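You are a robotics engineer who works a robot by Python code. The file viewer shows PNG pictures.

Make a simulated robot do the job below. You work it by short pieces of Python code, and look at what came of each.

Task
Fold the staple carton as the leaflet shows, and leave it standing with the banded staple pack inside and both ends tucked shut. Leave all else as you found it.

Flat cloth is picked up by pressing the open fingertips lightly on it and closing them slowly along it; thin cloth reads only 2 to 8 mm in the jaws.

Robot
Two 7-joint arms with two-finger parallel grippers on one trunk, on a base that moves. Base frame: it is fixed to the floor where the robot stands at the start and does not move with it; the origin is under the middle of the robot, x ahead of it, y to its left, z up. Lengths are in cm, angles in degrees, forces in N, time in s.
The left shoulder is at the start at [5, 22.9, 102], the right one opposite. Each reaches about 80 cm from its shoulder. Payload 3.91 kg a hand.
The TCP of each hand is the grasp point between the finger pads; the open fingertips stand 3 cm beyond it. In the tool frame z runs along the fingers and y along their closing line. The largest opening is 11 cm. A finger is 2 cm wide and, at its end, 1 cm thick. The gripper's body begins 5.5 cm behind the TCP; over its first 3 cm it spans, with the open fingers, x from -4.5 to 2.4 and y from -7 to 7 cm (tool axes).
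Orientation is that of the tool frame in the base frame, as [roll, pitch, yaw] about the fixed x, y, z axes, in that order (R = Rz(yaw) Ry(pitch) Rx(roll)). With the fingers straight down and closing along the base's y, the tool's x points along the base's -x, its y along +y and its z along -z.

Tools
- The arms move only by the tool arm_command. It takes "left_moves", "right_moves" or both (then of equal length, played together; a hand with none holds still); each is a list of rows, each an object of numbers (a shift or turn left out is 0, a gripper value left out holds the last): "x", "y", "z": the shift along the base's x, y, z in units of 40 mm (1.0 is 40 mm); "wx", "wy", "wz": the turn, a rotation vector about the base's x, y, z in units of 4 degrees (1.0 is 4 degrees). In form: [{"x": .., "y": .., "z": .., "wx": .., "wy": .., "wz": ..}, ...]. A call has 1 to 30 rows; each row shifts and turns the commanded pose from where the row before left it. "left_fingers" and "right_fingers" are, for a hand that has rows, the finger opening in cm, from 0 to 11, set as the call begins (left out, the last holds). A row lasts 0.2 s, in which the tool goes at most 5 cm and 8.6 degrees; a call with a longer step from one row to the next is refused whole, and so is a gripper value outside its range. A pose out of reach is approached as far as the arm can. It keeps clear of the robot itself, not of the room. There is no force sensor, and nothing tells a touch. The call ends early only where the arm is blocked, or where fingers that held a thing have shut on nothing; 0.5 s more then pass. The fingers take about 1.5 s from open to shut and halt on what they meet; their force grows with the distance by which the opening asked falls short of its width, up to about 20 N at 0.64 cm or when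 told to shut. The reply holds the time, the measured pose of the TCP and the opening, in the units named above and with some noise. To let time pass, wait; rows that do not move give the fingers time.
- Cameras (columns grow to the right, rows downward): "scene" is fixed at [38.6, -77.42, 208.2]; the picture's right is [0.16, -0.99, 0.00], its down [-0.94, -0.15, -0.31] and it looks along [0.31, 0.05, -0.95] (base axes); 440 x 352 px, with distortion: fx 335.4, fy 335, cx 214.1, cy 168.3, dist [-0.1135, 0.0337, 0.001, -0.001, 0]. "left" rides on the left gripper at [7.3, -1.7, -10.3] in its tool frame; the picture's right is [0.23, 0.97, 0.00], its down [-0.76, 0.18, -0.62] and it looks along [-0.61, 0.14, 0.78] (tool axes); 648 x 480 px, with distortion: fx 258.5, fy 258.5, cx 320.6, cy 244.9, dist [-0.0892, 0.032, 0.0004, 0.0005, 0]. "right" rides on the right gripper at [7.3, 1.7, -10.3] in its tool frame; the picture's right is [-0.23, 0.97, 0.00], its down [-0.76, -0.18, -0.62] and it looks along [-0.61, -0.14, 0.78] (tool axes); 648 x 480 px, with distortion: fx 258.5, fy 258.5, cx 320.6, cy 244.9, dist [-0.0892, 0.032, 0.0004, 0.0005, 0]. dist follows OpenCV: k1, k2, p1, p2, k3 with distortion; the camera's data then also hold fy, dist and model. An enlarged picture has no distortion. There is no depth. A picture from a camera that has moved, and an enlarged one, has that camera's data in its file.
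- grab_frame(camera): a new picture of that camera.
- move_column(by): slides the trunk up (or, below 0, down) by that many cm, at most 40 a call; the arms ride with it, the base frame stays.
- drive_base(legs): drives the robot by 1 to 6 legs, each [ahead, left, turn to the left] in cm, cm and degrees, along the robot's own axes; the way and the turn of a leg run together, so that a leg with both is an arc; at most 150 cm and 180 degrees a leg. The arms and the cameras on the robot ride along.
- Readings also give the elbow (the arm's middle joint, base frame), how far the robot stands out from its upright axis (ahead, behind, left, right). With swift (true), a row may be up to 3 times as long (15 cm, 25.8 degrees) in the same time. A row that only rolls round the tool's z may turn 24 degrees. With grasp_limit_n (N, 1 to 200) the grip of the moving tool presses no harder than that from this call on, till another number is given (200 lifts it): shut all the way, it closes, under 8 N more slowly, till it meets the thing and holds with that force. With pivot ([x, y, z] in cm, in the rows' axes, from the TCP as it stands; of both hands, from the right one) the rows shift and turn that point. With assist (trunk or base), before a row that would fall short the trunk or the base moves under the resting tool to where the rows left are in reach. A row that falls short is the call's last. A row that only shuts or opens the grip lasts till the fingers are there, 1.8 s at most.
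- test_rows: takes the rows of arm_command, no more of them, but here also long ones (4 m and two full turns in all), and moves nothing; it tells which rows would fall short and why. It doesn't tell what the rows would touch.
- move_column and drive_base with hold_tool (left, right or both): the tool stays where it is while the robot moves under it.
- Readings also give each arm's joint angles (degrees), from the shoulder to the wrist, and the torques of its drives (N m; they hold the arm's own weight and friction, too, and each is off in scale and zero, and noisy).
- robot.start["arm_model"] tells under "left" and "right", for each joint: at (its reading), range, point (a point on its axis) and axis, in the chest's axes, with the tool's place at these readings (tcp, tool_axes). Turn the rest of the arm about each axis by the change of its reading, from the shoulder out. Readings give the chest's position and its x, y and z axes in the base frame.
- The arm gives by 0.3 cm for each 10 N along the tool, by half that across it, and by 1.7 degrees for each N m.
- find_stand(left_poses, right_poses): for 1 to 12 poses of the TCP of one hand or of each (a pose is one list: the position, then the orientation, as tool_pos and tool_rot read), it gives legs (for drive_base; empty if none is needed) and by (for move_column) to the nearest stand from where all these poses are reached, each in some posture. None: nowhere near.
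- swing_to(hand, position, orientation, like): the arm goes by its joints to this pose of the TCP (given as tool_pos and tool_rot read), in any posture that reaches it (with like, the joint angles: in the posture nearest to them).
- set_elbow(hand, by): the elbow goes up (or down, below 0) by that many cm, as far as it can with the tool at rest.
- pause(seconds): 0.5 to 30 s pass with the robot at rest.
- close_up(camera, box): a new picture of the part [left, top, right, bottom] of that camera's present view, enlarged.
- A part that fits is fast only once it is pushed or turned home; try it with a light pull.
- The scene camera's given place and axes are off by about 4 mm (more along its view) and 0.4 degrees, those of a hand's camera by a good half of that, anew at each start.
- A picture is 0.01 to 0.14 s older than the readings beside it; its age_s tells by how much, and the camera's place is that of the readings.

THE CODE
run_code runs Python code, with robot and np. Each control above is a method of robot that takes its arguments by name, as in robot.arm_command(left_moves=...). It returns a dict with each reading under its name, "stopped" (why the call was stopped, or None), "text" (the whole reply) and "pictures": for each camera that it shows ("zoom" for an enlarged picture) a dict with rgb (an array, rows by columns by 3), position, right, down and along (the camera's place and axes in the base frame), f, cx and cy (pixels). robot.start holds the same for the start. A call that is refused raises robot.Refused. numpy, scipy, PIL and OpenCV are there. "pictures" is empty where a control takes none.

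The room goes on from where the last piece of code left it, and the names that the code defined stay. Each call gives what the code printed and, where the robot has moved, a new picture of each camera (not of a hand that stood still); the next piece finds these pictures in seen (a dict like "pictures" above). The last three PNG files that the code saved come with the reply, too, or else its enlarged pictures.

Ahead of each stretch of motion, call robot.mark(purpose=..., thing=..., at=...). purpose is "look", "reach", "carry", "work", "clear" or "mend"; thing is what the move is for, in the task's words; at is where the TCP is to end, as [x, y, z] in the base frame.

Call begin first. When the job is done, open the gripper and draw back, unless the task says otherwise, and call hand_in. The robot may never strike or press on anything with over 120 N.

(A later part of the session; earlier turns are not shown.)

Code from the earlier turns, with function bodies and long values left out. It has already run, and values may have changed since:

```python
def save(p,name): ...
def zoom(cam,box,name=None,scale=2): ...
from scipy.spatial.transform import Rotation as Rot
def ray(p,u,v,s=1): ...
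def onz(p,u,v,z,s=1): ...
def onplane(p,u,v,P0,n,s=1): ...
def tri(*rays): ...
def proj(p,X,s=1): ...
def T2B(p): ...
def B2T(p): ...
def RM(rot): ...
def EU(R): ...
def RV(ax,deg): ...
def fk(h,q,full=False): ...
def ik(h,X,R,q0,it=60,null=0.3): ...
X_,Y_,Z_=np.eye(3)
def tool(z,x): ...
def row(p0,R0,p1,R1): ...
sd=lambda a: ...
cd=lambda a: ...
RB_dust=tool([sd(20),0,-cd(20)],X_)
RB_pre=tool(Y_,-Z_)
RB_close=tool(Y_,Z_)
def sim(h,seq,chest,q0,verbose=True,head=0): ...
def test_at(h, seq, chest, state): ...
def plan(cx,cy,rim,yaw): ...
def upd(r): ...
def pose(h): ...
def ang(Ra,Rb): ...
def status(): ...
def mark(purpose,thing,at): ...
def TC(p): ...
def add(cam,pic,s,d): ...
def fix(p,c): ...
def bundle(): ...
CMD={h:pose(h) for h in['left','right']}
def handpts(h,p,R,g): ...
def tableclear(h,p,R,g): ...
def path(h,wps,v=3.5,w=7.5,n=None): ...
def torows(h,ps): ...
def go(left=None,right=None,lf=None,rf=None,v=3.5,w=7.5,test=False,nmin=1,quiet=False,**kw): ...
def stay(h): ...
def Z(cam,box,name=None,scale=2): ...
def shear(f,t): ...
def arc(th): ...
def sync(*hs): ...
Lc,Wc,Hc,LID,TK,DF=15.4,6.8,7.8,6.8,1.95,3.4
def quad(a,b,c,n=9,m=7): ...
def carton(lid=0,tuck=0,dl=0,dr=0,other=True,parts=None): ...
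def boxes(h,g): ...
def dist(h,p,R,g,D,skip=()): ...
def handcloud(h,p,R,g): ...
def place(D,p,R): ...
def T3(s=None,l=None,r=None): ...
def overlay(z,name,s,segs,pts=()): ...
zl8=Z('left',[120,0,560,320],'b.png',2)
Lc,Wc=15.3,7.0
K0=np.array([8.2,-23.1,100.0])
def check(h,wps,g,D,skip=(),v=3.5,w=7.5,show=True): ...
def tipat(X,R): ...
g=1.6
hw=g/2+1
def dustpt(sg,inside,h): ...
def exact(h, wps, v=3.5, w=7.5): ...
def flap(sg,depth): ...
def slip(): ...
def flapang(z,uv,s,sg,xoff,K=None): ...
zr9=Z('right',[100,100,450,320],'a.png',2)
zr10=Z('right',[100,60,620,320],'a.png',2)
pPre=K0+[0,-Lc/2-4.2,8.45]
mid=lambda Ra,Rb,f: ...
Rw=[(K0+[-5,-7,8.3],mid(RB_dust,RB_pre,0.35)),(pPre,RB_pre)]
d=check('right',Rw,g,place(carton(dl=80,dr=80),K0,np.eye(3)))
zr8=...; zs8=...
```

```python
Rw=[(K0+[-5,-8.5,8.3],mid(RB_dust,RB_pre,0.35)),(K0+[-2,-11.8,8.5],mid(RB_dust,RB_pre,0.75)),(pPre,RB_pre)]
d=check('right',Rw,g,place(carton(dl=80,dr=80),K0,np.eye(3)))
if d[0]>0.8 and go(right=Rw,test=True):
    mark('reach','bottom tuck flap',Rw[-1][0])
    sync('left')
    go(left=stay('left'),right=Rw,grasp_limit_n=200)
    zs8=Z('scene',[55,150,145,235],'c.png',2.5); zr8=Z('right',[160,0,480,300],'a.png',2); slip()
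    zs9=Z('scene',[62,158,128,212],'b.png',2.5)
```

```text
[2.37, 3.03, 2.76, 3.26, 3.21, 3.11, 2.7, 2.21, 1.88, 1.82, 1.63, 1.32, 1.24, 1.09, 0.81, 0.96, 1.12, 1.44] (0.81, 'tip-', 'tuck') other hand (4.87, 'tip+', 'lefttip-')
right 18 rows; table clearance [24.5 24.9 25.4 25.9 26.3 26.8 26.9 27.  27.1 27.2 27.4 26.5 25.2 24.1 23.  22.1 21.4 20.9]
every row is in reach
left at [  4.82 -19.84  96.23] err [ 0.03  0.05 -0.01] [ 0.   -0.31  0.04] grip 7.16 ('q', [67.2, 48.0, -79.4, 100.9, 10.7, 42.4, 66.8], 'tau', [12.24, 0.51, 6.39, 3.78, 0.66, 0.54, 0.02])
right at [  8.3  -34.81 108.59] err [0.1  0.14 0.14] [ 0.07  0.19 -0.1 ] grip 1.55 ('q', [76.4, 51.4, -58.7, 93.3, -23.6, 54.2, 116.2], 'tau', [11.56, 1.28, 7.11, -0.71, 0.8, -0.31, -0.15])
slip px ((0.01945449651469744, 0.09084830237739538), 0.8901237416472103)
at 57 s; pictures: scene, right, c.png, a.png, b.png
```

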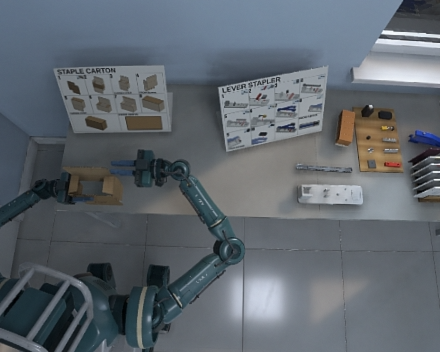

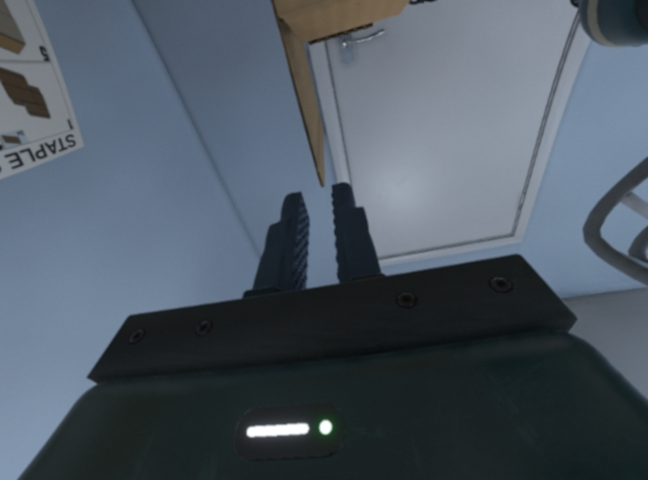

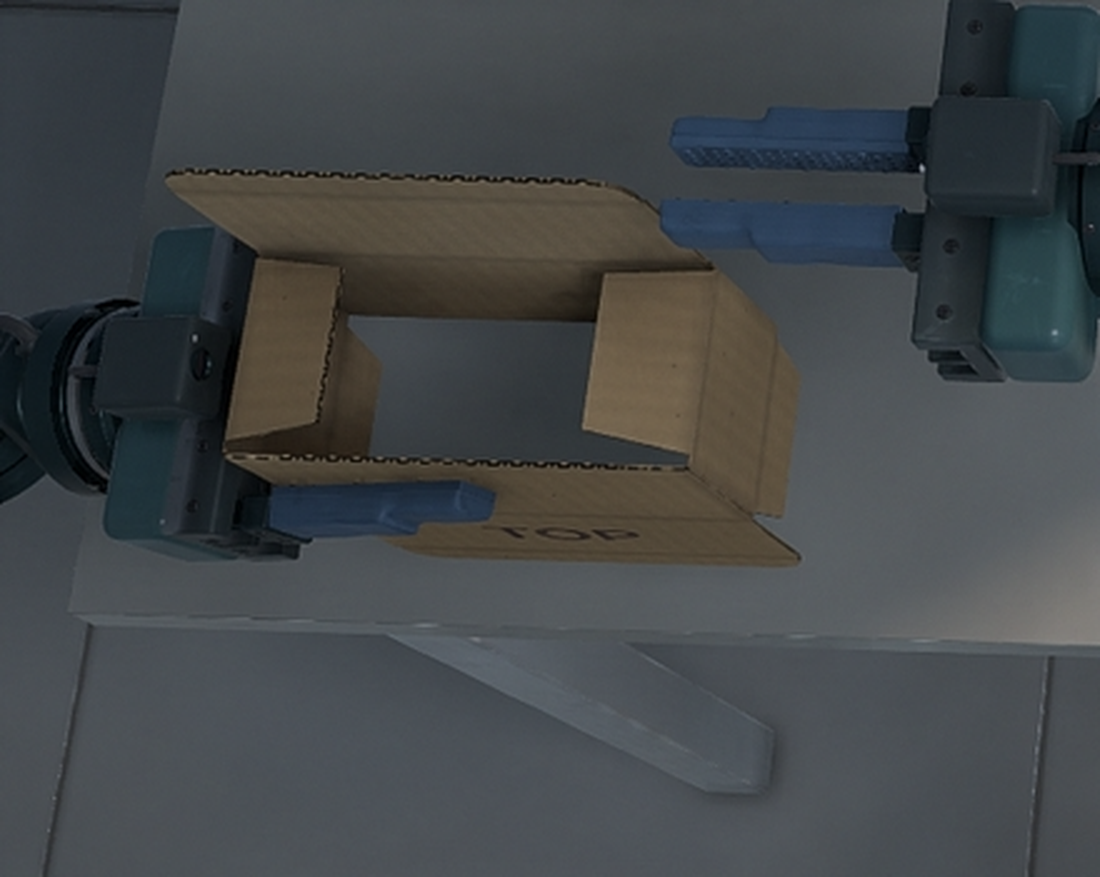

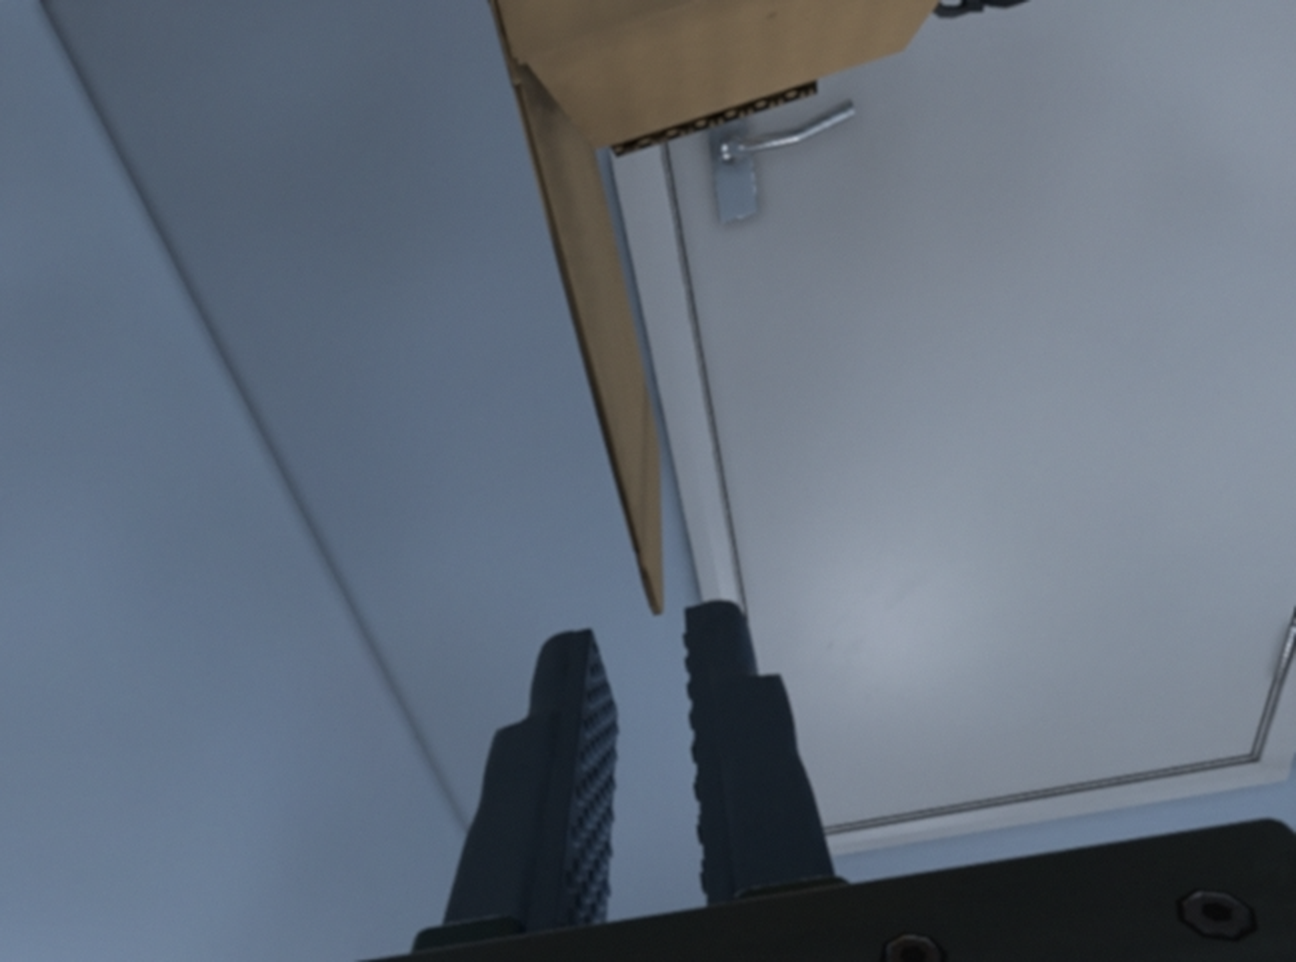

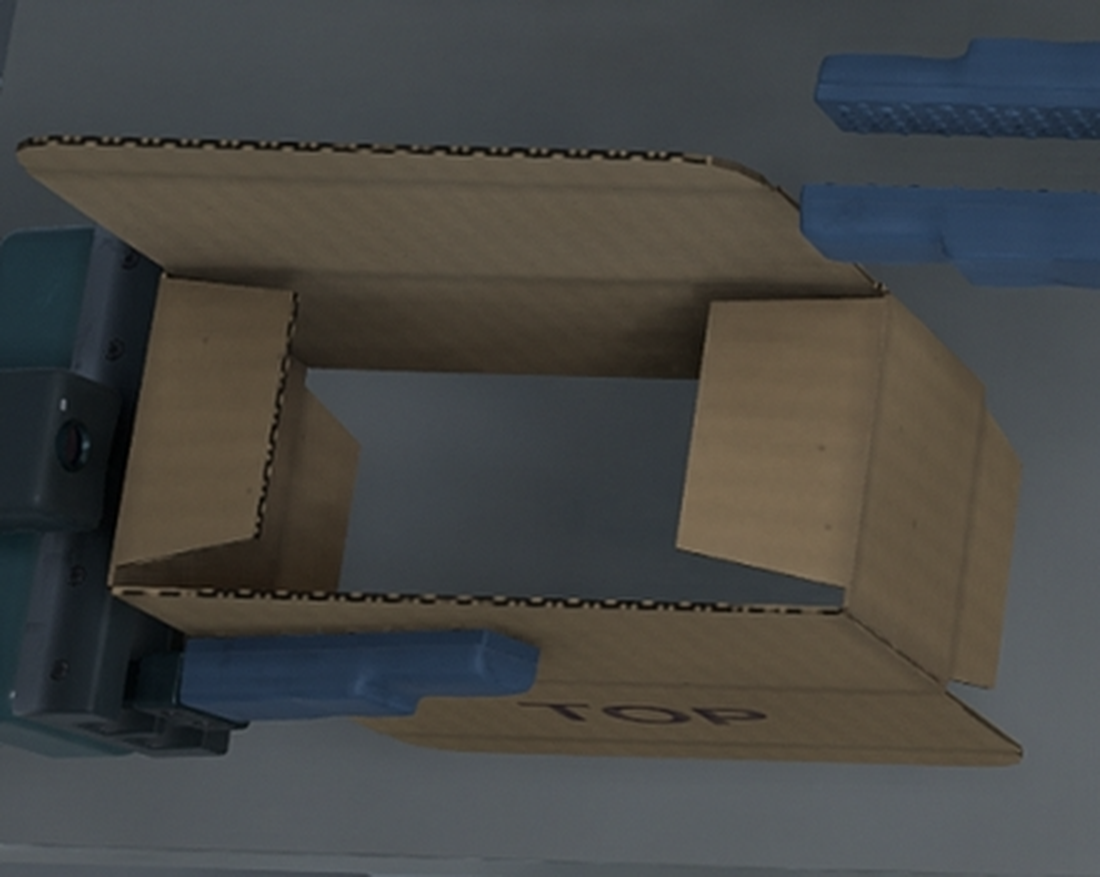

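```python
def T3(s=None,l=None,r=None):
    R=[]
    if s: R.append(ray(zs9,*s,2.5))
    if l: R.append(ray(zl8,*l,2))
    if r: R.append(ray(zr8,*r,2))
    return tri(*R)
print('dustR far',T3((711,301),None,(595,149)),'near',T3((677,547),None,(903,50)))
print('dustL far',T3((294,291),None,(615,156)),'near',T3((253,539),None,(817,94)))
print('hinge notch',T3((881,286),None,(519,84)),'side corner',T3((888,293),None,(517,62)))
print('tuck crease',T3((779,190),None,(639,552)))
pr,Rr=pose('right')
print('finger',T3((843,131),None,(591,629)),pr+Rr@[1,-0.78,3])
zr9=Z('right',[285,140,355,200],'a.png',2)
zr11=Z('right',[262,0,342,60],'b.png',2)
```

```text
dustR far (array([  7.59, -27.46, 100.87]), [0.02, 0.02]) near (array([  2.33, -27.43, 100.8 ]), [0.03, 0.03])
dustL far (array([  7.56, -18.65, 100.9 ]), [0.0, 0.0]) near (array([  2.25, -18.62, 100.87]), [0.07, 0.07])
hinge notch (array([  8.24, -30.74, 100.08]), [0.03, 0.03]) side corner (array([  8.17, -30.84,  99.87]), [0.02, 0.02])
tuck crease (array([  8.22, -30.61, 106.79]), [0.03, 0.03])
finger (array([  9.27, -31.96, 107.47]), [0.03, 0.03]) [  9.08 -31.81 107.59]
at 57 s; pictures: a.png, b.png
```

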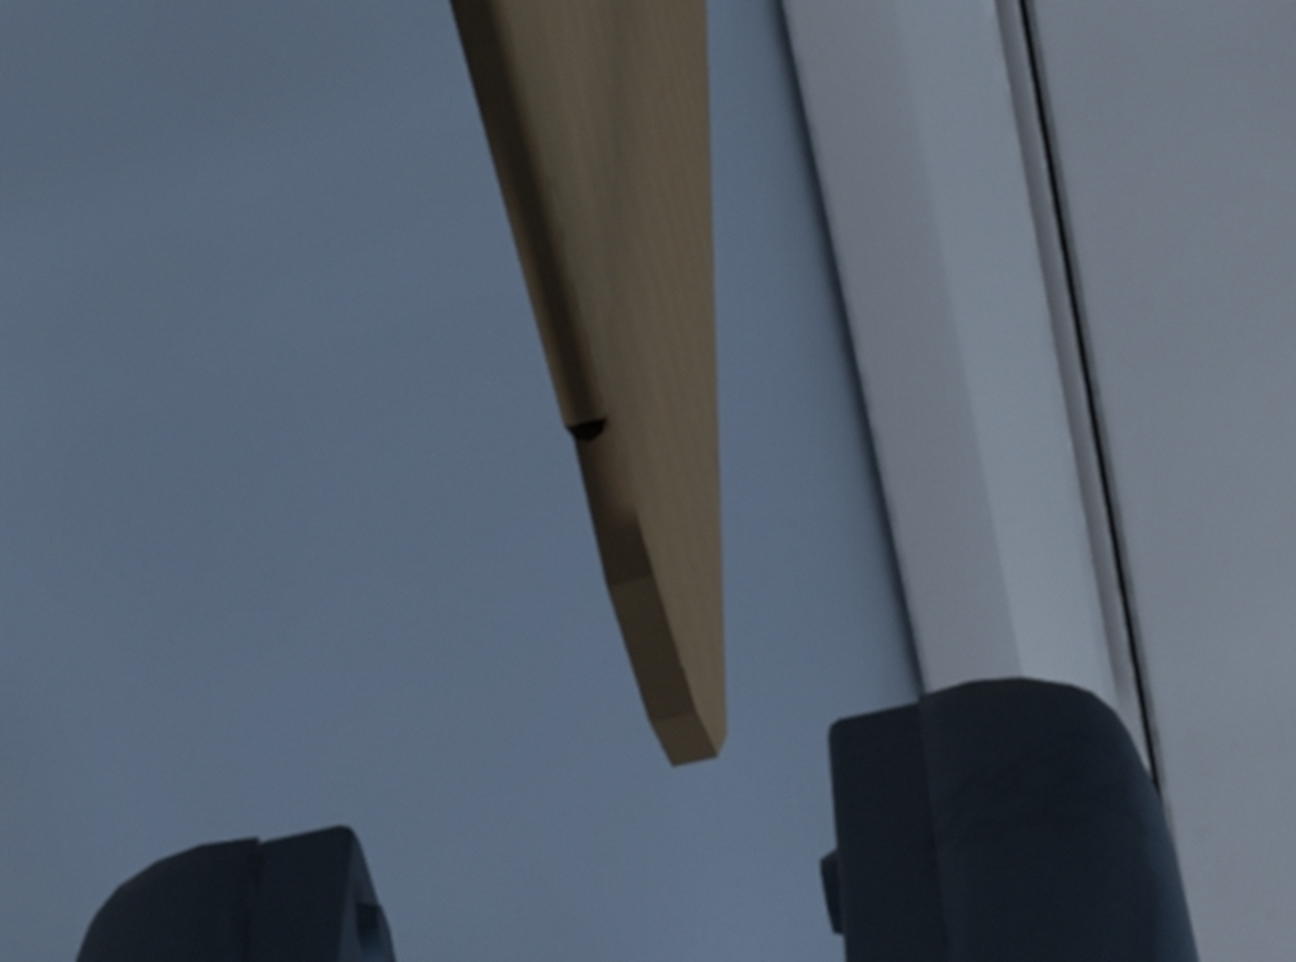

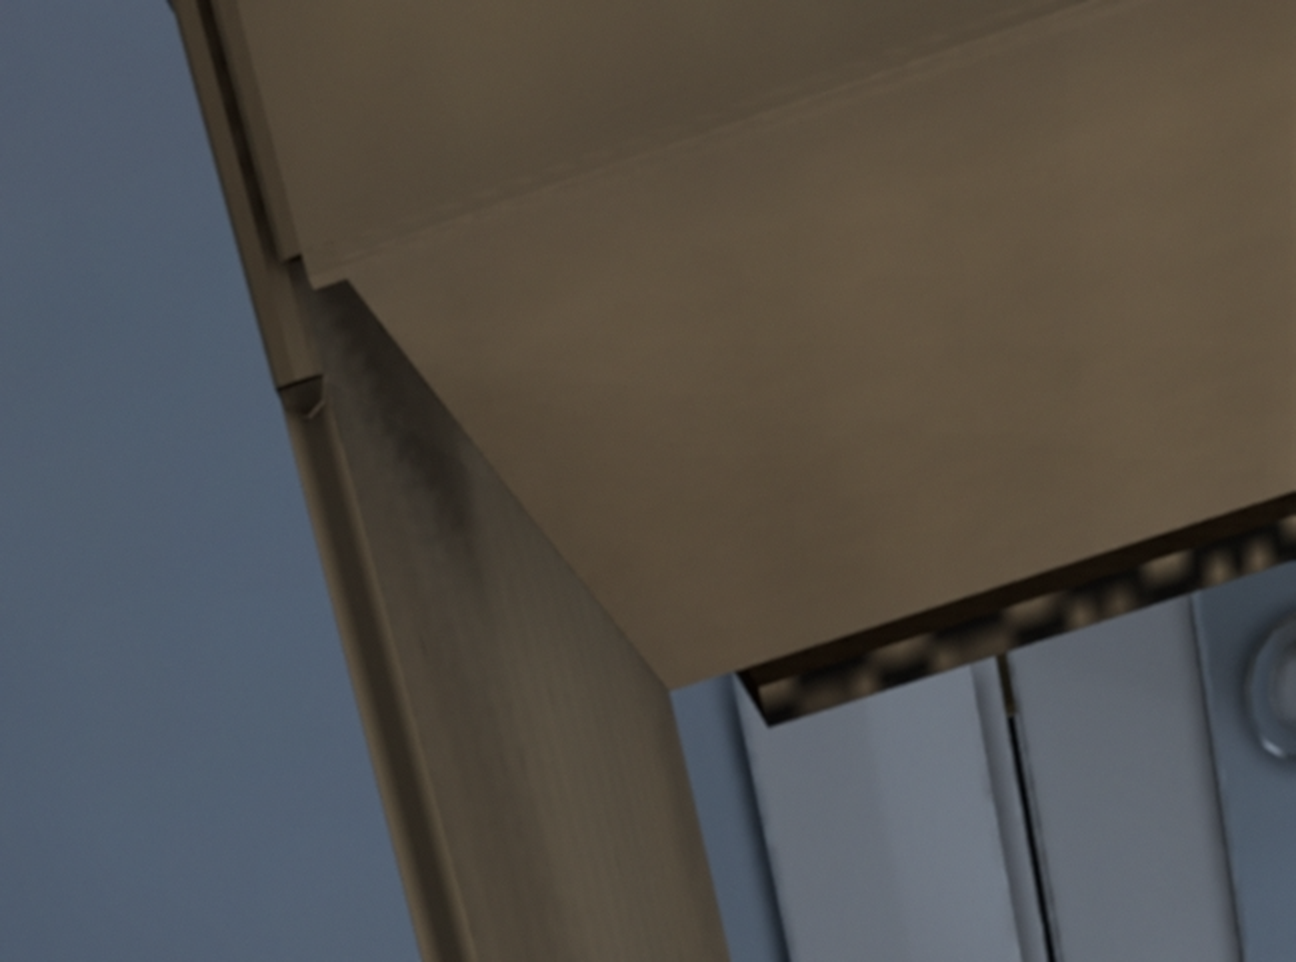

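```python
LID=6.75
sync('right')
cr=np.array([8.2,-28.8,106.87])
def prefold(b): 
    R=RV(Y_,-b); return (cr+R@np.array([0,0,1.65]),R@RB_pre)
mark('reach','bottom tuck flap',prefold(0)[0])
go(right=[prefold(0)],v=2)
go(right=stay('right'),rf=0)
Rw=[prefold(b) for b in np.linspace(0,60,9)[1:]]
print(go(right=[prefold(b) for b in np.linspace(0,104,14)[1:]],test=True))
mark('work','bottom tuck flap',prefold(104)[0])
go(right=Rw); status(); slip()
zs9=Z('scene',[62,158,128,212],'b.png',2.5); zr8=Z('right',[160,60,520,320],'a.png',2)
```

```text
right at [  8.18 -28.87 108.35] err [-0.02 -0.07 -0.17] [0.01 0.1  0.1 ] grip 1.55 ('q', [78.4, 44.8, -62.1, 95.0, -27.4, 46.3, 118.6], 'tau', [13.18, 0.73, 6.88, -0.63, 0.61, -0.53, -0.08])
right at [  8.18 -28.88 108.35] err [-0.02 -0.08 -0.17] [0. 0. 0.] grip 0.14 ('q', [78.4, 44.8, -62.1, 95.0, -27.4, 46.3, 118.6], 'tau', [12.66, 0.28, 6.98, -0.8, 0.67, -0.43, -0.11])
right 14 rows; table clearance [20.5 20.3 20.2 20.3 20.5 20.8 21.3 21.9 22.3 22.1 22.  22.1 21.4 20.8]
every row is in reach
True
right at [  6.86 -28.82 107.66] err [ 0.09 -0.02 -0.04] [ 0.  -0.2  0.3] grip 0.14 ('q', [68.1, 42.2, -48.8, 98.6, -40.0, 49.2, 67.1], 'tau', [13.25, 1.49, 6.69, -0.74, 0.53, -0.84, -0.18])
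t 61.3 stopped None chest [-40.59 -23.99 101.93] [0.   0.   0.36]
left [  4.85 -19.84  96.24] z [-0.   -0.97  0.26] x [ 0.   -0.26 -0.97] grip 7.16 q [67.1, 48.0, -79.3, 101.0, 10.8, 42.1, 66.8] tau [11.57, -0.19, 6.08, 4.35, 0.54, 0.85, 0.01]
right [  6.86 -28.82 107.66] z [-0.01  1.    0.  ] x [ 0.87  0.   -0.5 ] grip 0.14 q [68.1, 42.2, -48.8, 98.6, -40.0, 49.2, 67.1] tau [13.25, 1.49, 6.69, -0.74, 0.53, -0.84, -0.18]
slip px ((0.16337531488494506, 0.4479808049196663), 0.4644969102359185)
at 61 s; pictures: scene, right, b.png, a.png
```

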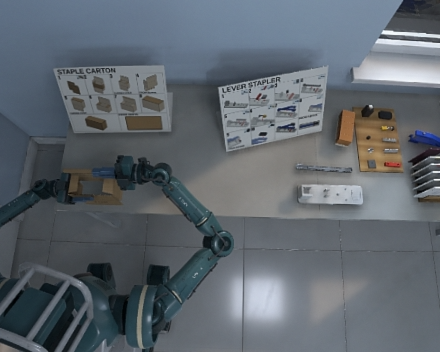

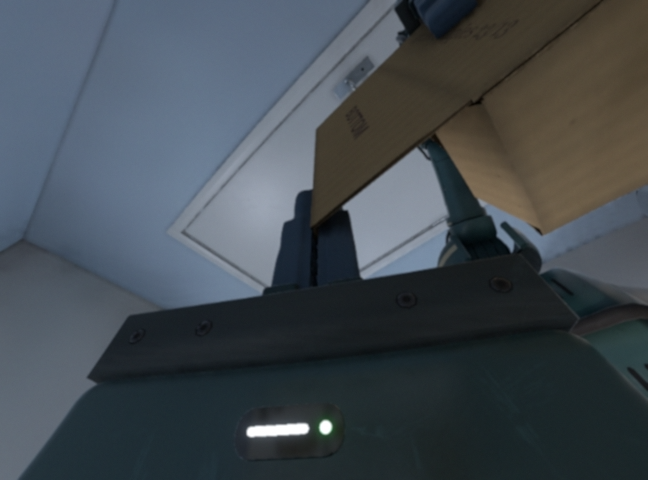

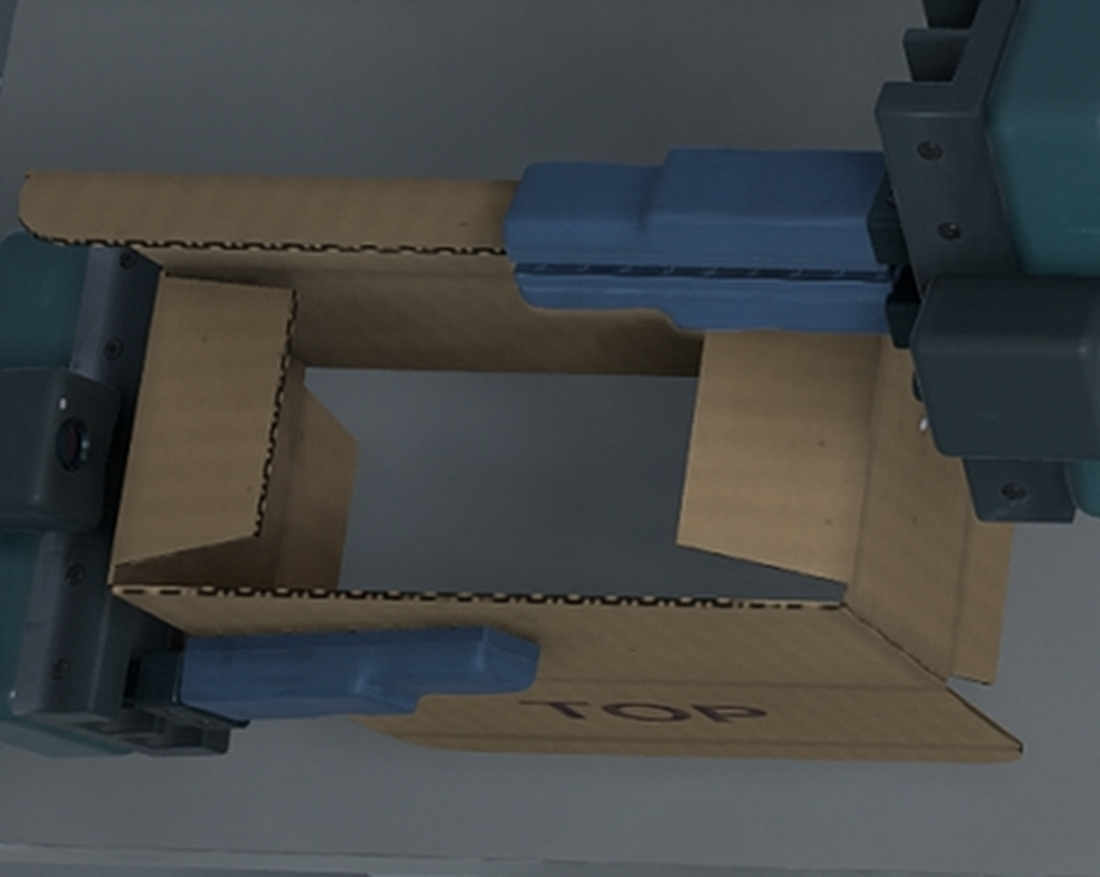

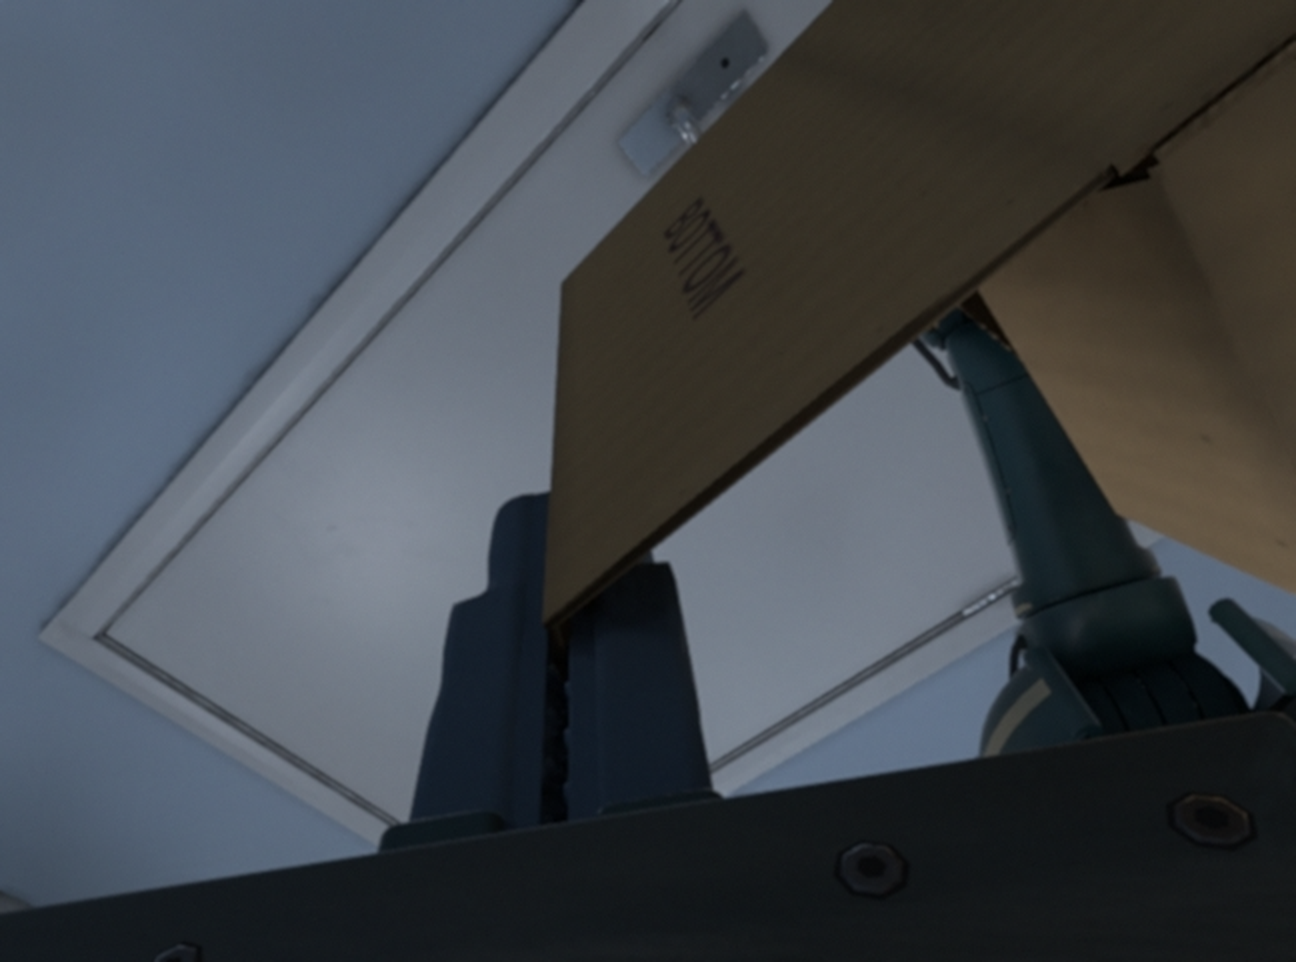

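```python
pr,Rr=pose('right'); X=onplane(zr8,556,628,[0,-30.6,0],Y_,2); print(X,Rr.T@(X-pr), onplane(zr8,1113,172,[0,-30.7,0],Y_,2))
go(right=[prefold(b) for b in np.linspace(60,104,7)[1:]]); status(); slip()
Z('right',[160,60,648,380],'c.png',2)
mark('clear','bottom tuck flap',CMD['right'][0]+[-0.2,0,0.6])
go(right=[(CMD['right'][0]+[-0.2,0,0.6],None)],rf=3.0,nmin=3)
zs9=Z('scene',[62,158,128,212],'b.png',2.5); zr8=Z('right',[160,60,648,380],'a.png',2)
```

```text
[  8.33 -30.6  106.8 ] [ 1.7   0.01 -1.79] [  8.58 -30.7  100.25]
right at [  6.64 -28.87 106.46] err [ 0.04 -0.07 -0.01] [0.19 0.   0.15] grip 0.14 ('q', [60.9, 38.4, -40.1, 99.5, -48.4, 52.9, 27.5], 'tau', [12.74, 1.77, 6.27, -0.24, 0.39, -0.83, -0.2])
t 62.9 stopped None chest [-40.58 -24.   101.93] [0.01 0.   0.36]
left [  4.74 -19.83  96.22] z [ 0.   -0.97  0.26] x [ 0.   -0.26 -0.97] grip 7.16 q [67.2, 48.0, -79.4, 101.0, 10.7, 42.0, 66.9] tau [12.13, 0.61, 6.35, 5.08, 0.61, 0.96, -0.06]
right [  6.64 -28.87 106.46] z [-0.  1.  0.] x [0.97 0.   0.24] grip 0.14 q [60.9, 38.4, -40.1, 99.5, -48.4, 52.9, 27.5] tau [12.74, 1.77, 6.27, -0.24, 0.39, -0.83, -0.2]
slip px ((0.05528026014206944, 0.20988295603987694), 0.5253941971481813)
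right at [  6.4  -28.84 107.1 ] err [ 0.   -0.04  0.03] [0.19 0.   0.15] grip 3.05 ('q', [61.6, 38.6, -40.1, 99.9, -48.4, 52.7, 28.4], 'tau', [12.91, 1.13, 6.27, 0.14, 0.61, -0.62, -0.12])
at 64 s; pictures: scene, right, c.png, b.png, a.png
```

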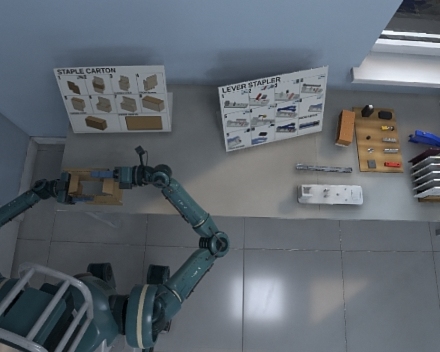

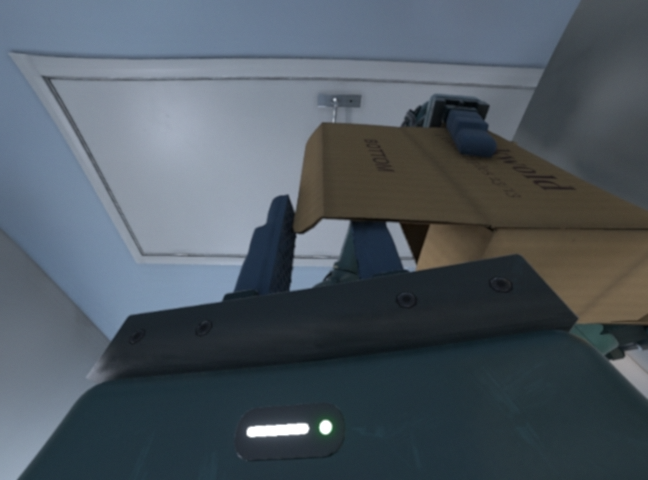

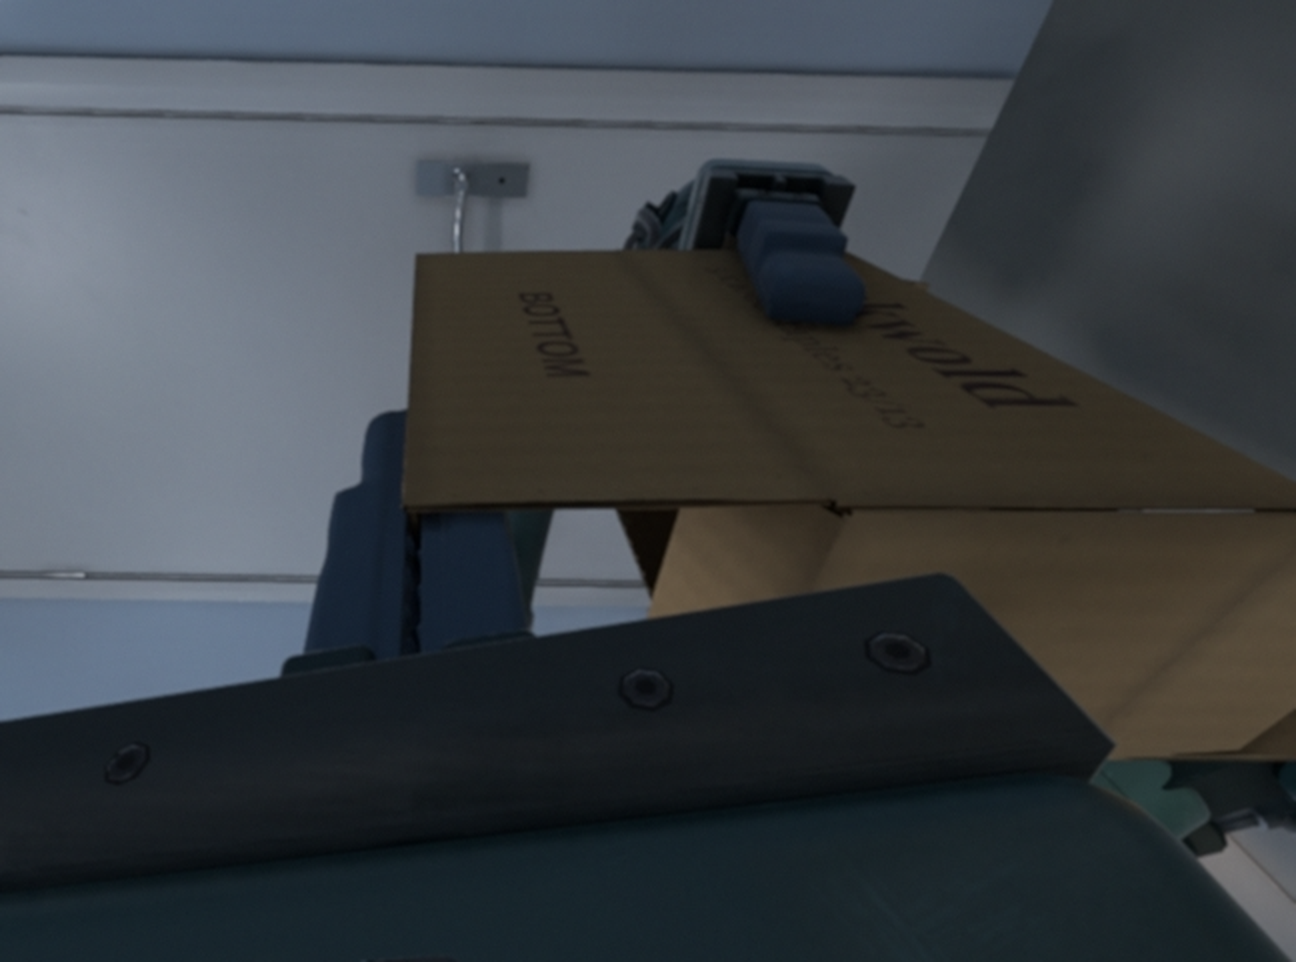

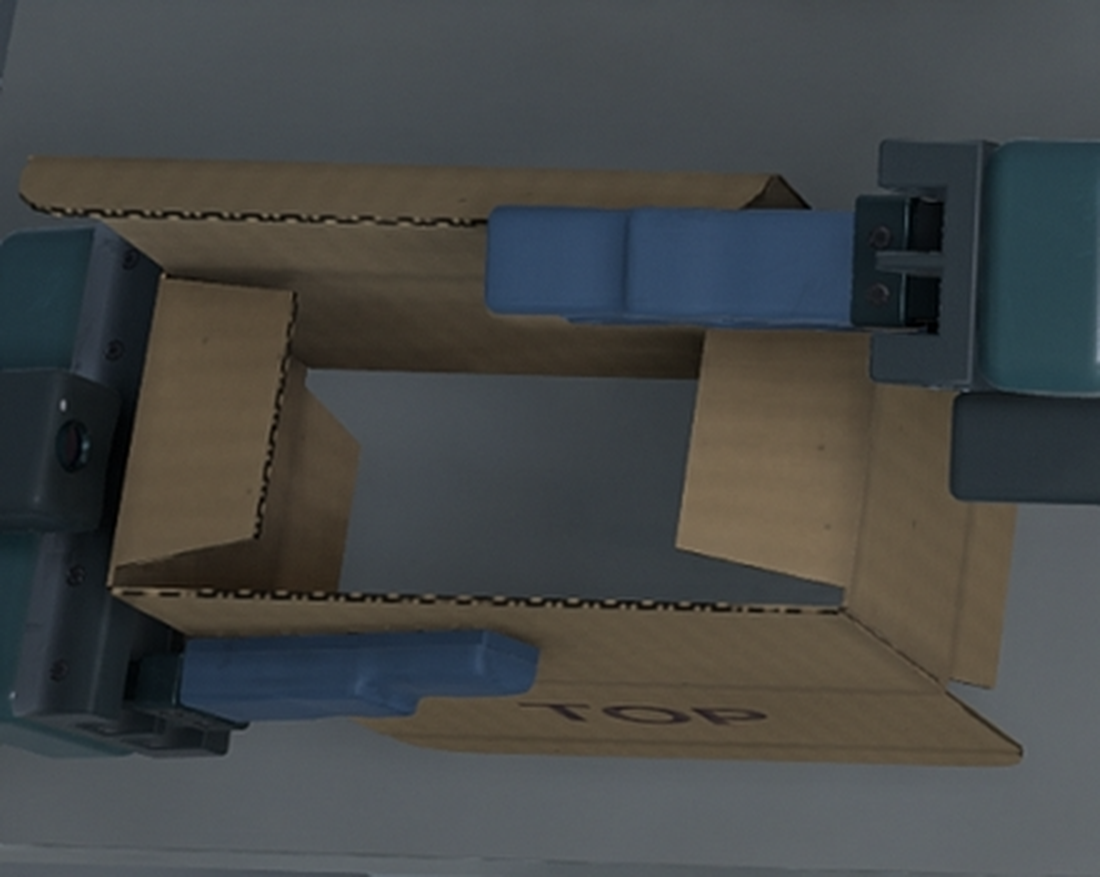

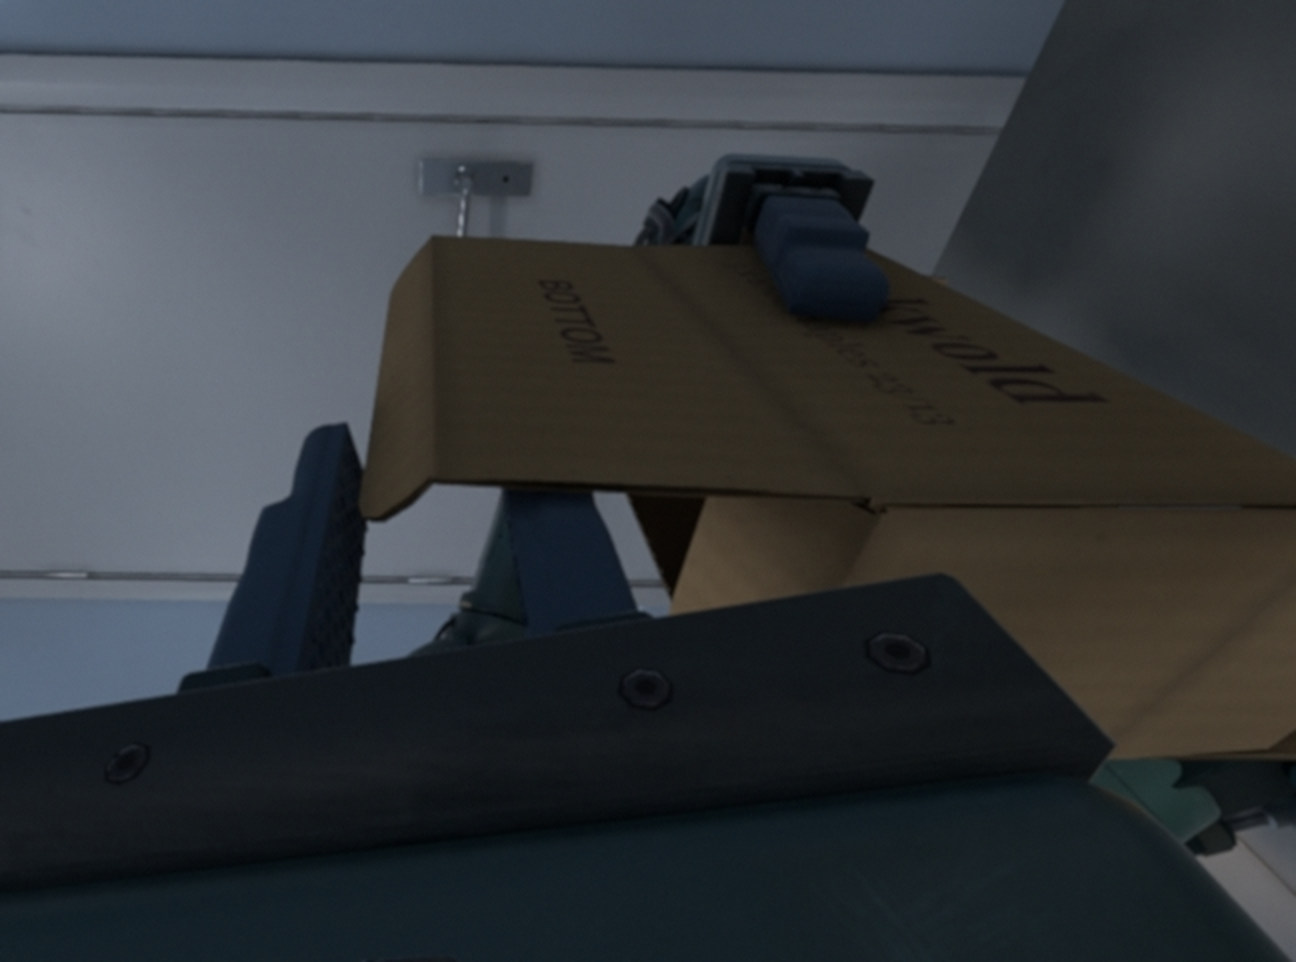

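```python
print(T3((779,176),None,(434,482)),T3((28,157),None,(432,237)),T3((50,207),None,(393,293)))
H0=np.array([8.22,-23.1,100.1]); g=3.0; VY=-28.6
def bar(u,w,psi=0,which='f',g_=None,vy=None):
    gg=g if g_ is None else g_
    R=RV(Y_,psi)@RB_close; E=np.array([H0[0]-u,VY if vy is None else vy,H0[2]+w])
    return (E+R[:,1]*(-gg/2 if which=='f' else gg/2)+R[:,0]*1.0,R)
sync('right'); p,R=CMD['right']
Rw=[(p+[-1.3,0,1.0],RV(Y_,-15)@R),(p+[-1.1,0,3.0],RV(Y_,-40)@R),bar(0.4,8.8,8),bar(-0.8,7.3,0),bar(-0.6,5.5,0)]
d=check('right',Rw,g,place(carton(lid=-2,tuck=52,dl=73,dr=73),H0,np.eye(3)),v=1.5)
if d[0]>0.1 and go(right=Rw,test=True,v=1.5):
    mark('reach','bottom lid',Rw[-1][0]); go(right=Rw,v=1.5)
    zs9=Z('scene',[62,158,128,212],'b.png',2.5); zr8=Z('right',[160,60,480,320],'a.png',2)
```

```text
(array([  8.55, -30.6 , 107.01]), [0.09, 0.09]) (array([  8.49, -15.54, 107.03]), [0.08, 0.08]) (array([  7.05, -16.78, 108.3 ]), [0.06, 0.06])
[0.64, 0.81, 0.15, -0.49, -0.61, -0.13, 0.29, 0.62, 1.01, 1.01, 0.56, 0.36] (-0.61, 'fing+', 'tuck') other hand (8.07, 'tip+', 'lefttip+')
at 64 s; pictures: none, as the robot has not moved
```

```python
LID=6.8
Rw=[(p+[-1.9,0,0.9],RV(Y_,-12)@R),(p+[-2.2,0,3.3],RV(Y_,-35)@R),bar(0.6,9.0,14),bar(-0.9,7.6,0),bar(-0.8,5.5,0)]
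d=check('right',Rw,g,place(carton(lid=-2,tuck=52,dl=73,dr=73),H0,np.eye(3)),v=1.5)
if d[0]>0.1 and go(right=Rw,test=True,v=1.5):
    mark('reach','bottom lid',Rw[-1][0]); go(right=Rw,v=1.5)
    zs9=Z('scene',[62,158,128,212],'b.png',2.5); zr8=Z('right',[160,60,480,320],'a.png',2)
```

```text
[1.14, 1.17, 0.61, 0.0, 0.5, -0.02, 0.4, 0.88, 1.13, 1.09, 0.65, 0.56] (-0.02, 'fing+', 'tuck') other hand (8.21, 'tip+', 'lefttip+')
at 64 s; pictures: none, as the robot has not moved
```

```python
Rw=[(p+[-2.1,0,0.8],RV(Y_,-10)@R),(p+[-2.6,0,3.6],RV(Y_,-33)@R),bar(0.9,9.4,16),bar(-0.9,7.8,0),bar(-0.8,5.5,0)]
d=check('right',Rw,g,place(carton(lid=-2,tuck=52,dl=73,dr=73),H0,np.eye(3)),v=0.7)
if d[0]>0.3 and go(right=Rw,test=True,v=1.5):
    mark('reach','bottom lid',Rw[-1][0]); go(right=Rw,v=1.5)
    zs9=Z('scene',[62,158,128,212],'b.png',2.5); zr8=Z('right',[160,60,480,320],'a.png',2)
```

```text
[0.82, 1.31, 1.63, 1.31, 0.88, 0.34, 0.81, 0.78, 0.24, 0.84, 1.37, 1.25, 1.23, 1.17, 0.85, 0.63, 0.59, 0.56] (0.24, 'fing+', 'tuck') other hand (7.92, 'tip+', 'lefttip+')
at 64 s; pictures: none, as the robot has not moved
```

```python
Rw=[(p+[-2.3,0,0.8],RV(Y_,-10)@R),(p+[-2.9,0,3.9],RV(Y_,-35)@R),bar(1.1,9.5,16),bar(-0.9,7.8,0),bar(-0.8,5.5,0)]
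d=check('right',Rw,g,place(carton(lid=-2,tuck=52,dl=73,dr=73),H0,np.eye(3)),v=0.7)
if d[0]>0.3 and go(right=Rw,test=True,v=1.5):
    mark('reach','bottom lid',Rw[-1][0]); go(right=Rw,v=1.5)
    zs9=Z('scene',[62,158,128,212],'b.png',2.5); zr8=Z('right',[160,60,480,320],'a.png',2)
```

```text
[0.84, 1.34, 1.71, 1.6, 1.21, 0.69, 0.77, 1.39, 1.0, 0.54, 1.08, 1.37, 1.21, 1.2, 1.17, 0.85, 0.63, 0.59, 0.56] (0.54, 'fing+', 'tuck') other hand (7.91, 'tip+', 'lefttip+')
right 12 rows; table clearance [21.7 22.2 23.1 24.1 25.2 25.6 26.1 26.7 26.7 26.3 25.3 23.8]
every row is in reach
right at [  7.47 -28.82 106.44] err [-0.05 -0.22 -0.16] [ 0.08 -0.06  0.2 ] grip 3.05 ('q', [55.3, 29.6, -28.3, 97.5, -60.4, 61.6, -42.4], 'tau', [13.1, 1.84, 5.39, 1.49, 0.66, -0.69, -0.08])
at 67 s; pictures: scene, right, b.png, a.png
```

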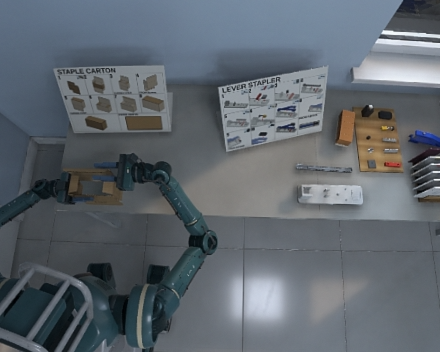

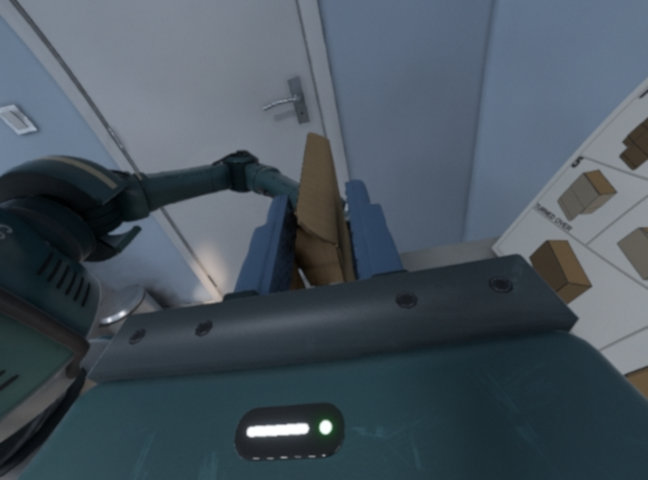

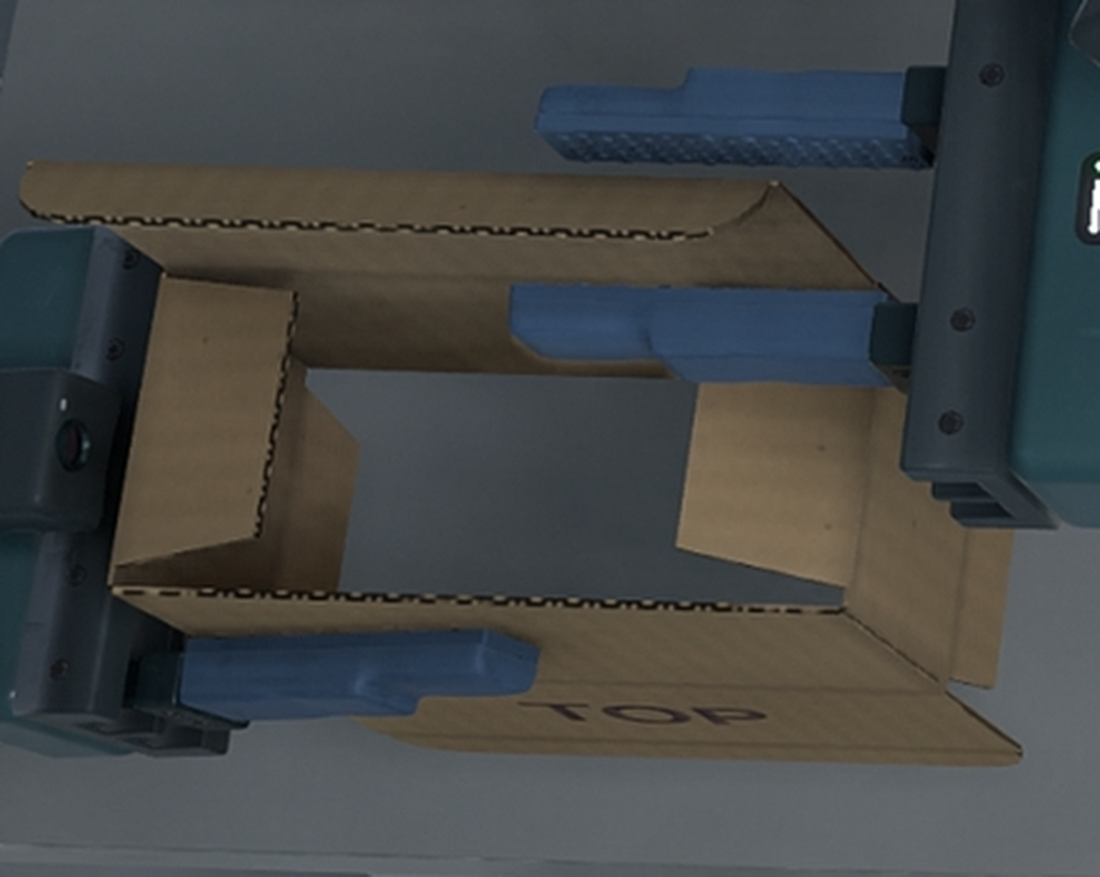

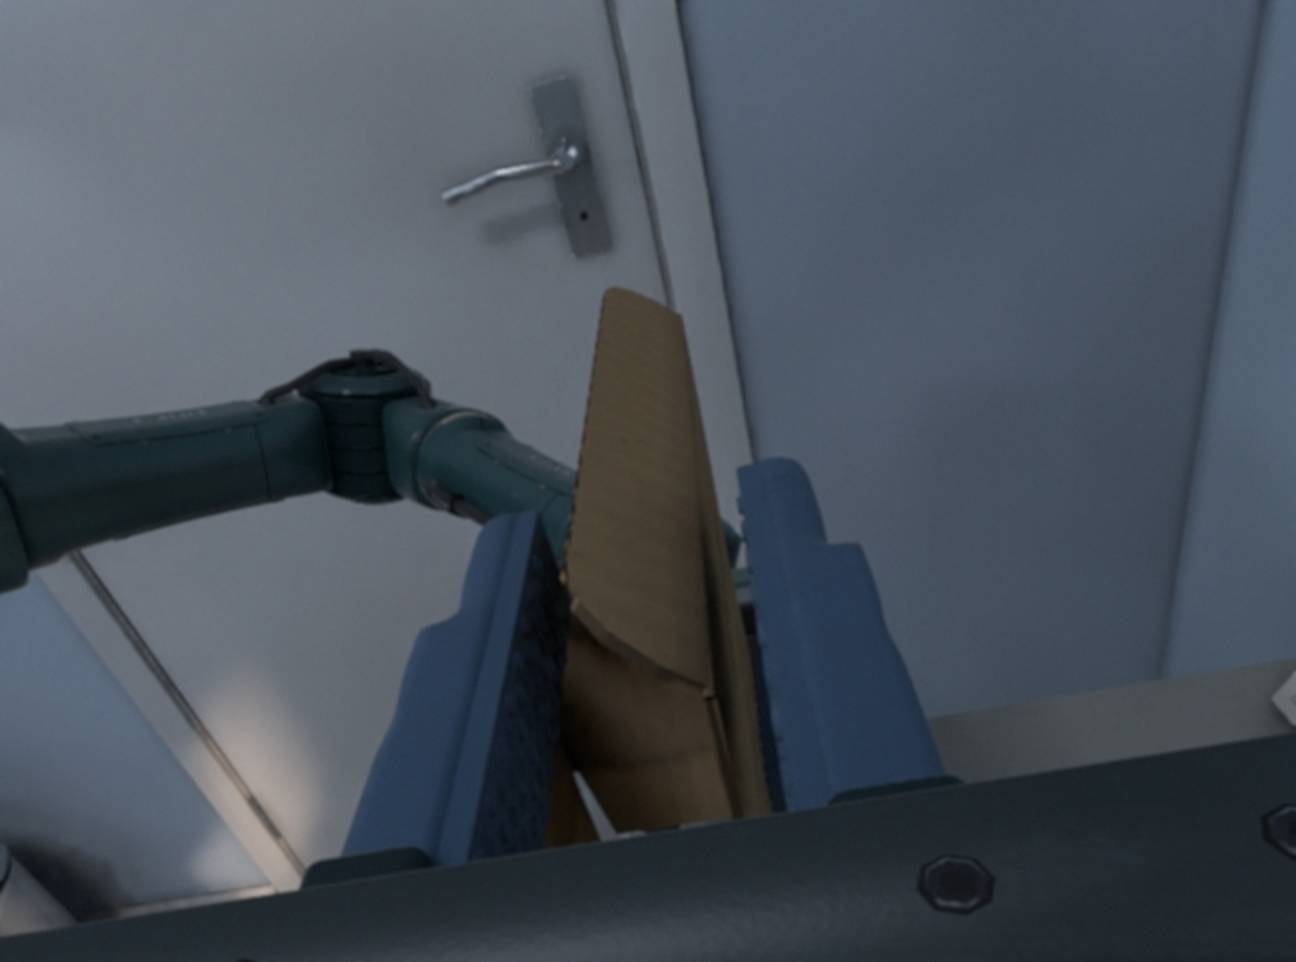

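```python
def onlid(al,r,psi=0,**k): return bar(r*cd(al)-0.09*sd(al),r*sd(al)+0.09*cd(al),psi,**k)
sync('right')
Rw=[onlid(a,5.9) for a in np.linspace(92,42,11)]
mark('work','bottom lid',onlid(0,5.5)[0])
go(right=Rw,v=0.7); status(); slip()
zs9=Z('scene',[62,158,128,212],'b.png',2.5); zr8=Z('right',[160,60,480,320],'a.png',2)
```

```text
right at [  2.32 -28.39 105.37] err [-0.07  0.21  0.26] [ 0.08 -0.06  0.1 ] grip 3.07 ('q', [49.1, 34.2, -27.5, 110.4, -61.9, 56.2, -37.7], 'tau', [10.47, 1.43, 4.96, 1.0, 0.65, -0.38, -0.11])
t 68.8 stopped None chest [-40.59 -24.   101.93] [ 0.01 -0.01  0.36]
left [  4.63 -19.93  96.16] z [-0.01 -0.97  0.25] x [ 0.01 -0.25 -0.97] grip 7.16 q [67.3, 47.9, -79.6, 100.8, 10.4, 42.6, 66.9] tau [13.06, 1.02, 6.88, 3.02, 1.12, 0.22, 0.16]
right [  2.32 -28.39 105.37] z [-0.  1.  0.] x [-0. -0.  1.] grip 3.07 q [49.1, 34.2, -27.5, 110.4, -61.9, 56.2, -37.7] tau [10.47, 1.43, 4.96, 1.0, 0.65, -0.38, -0.11]
slip px ((-0.2867971122922768, 0.17526556279767647), 0.6080846096062656)
at 69 s; pictures: scene, right, b.png, a.png
```

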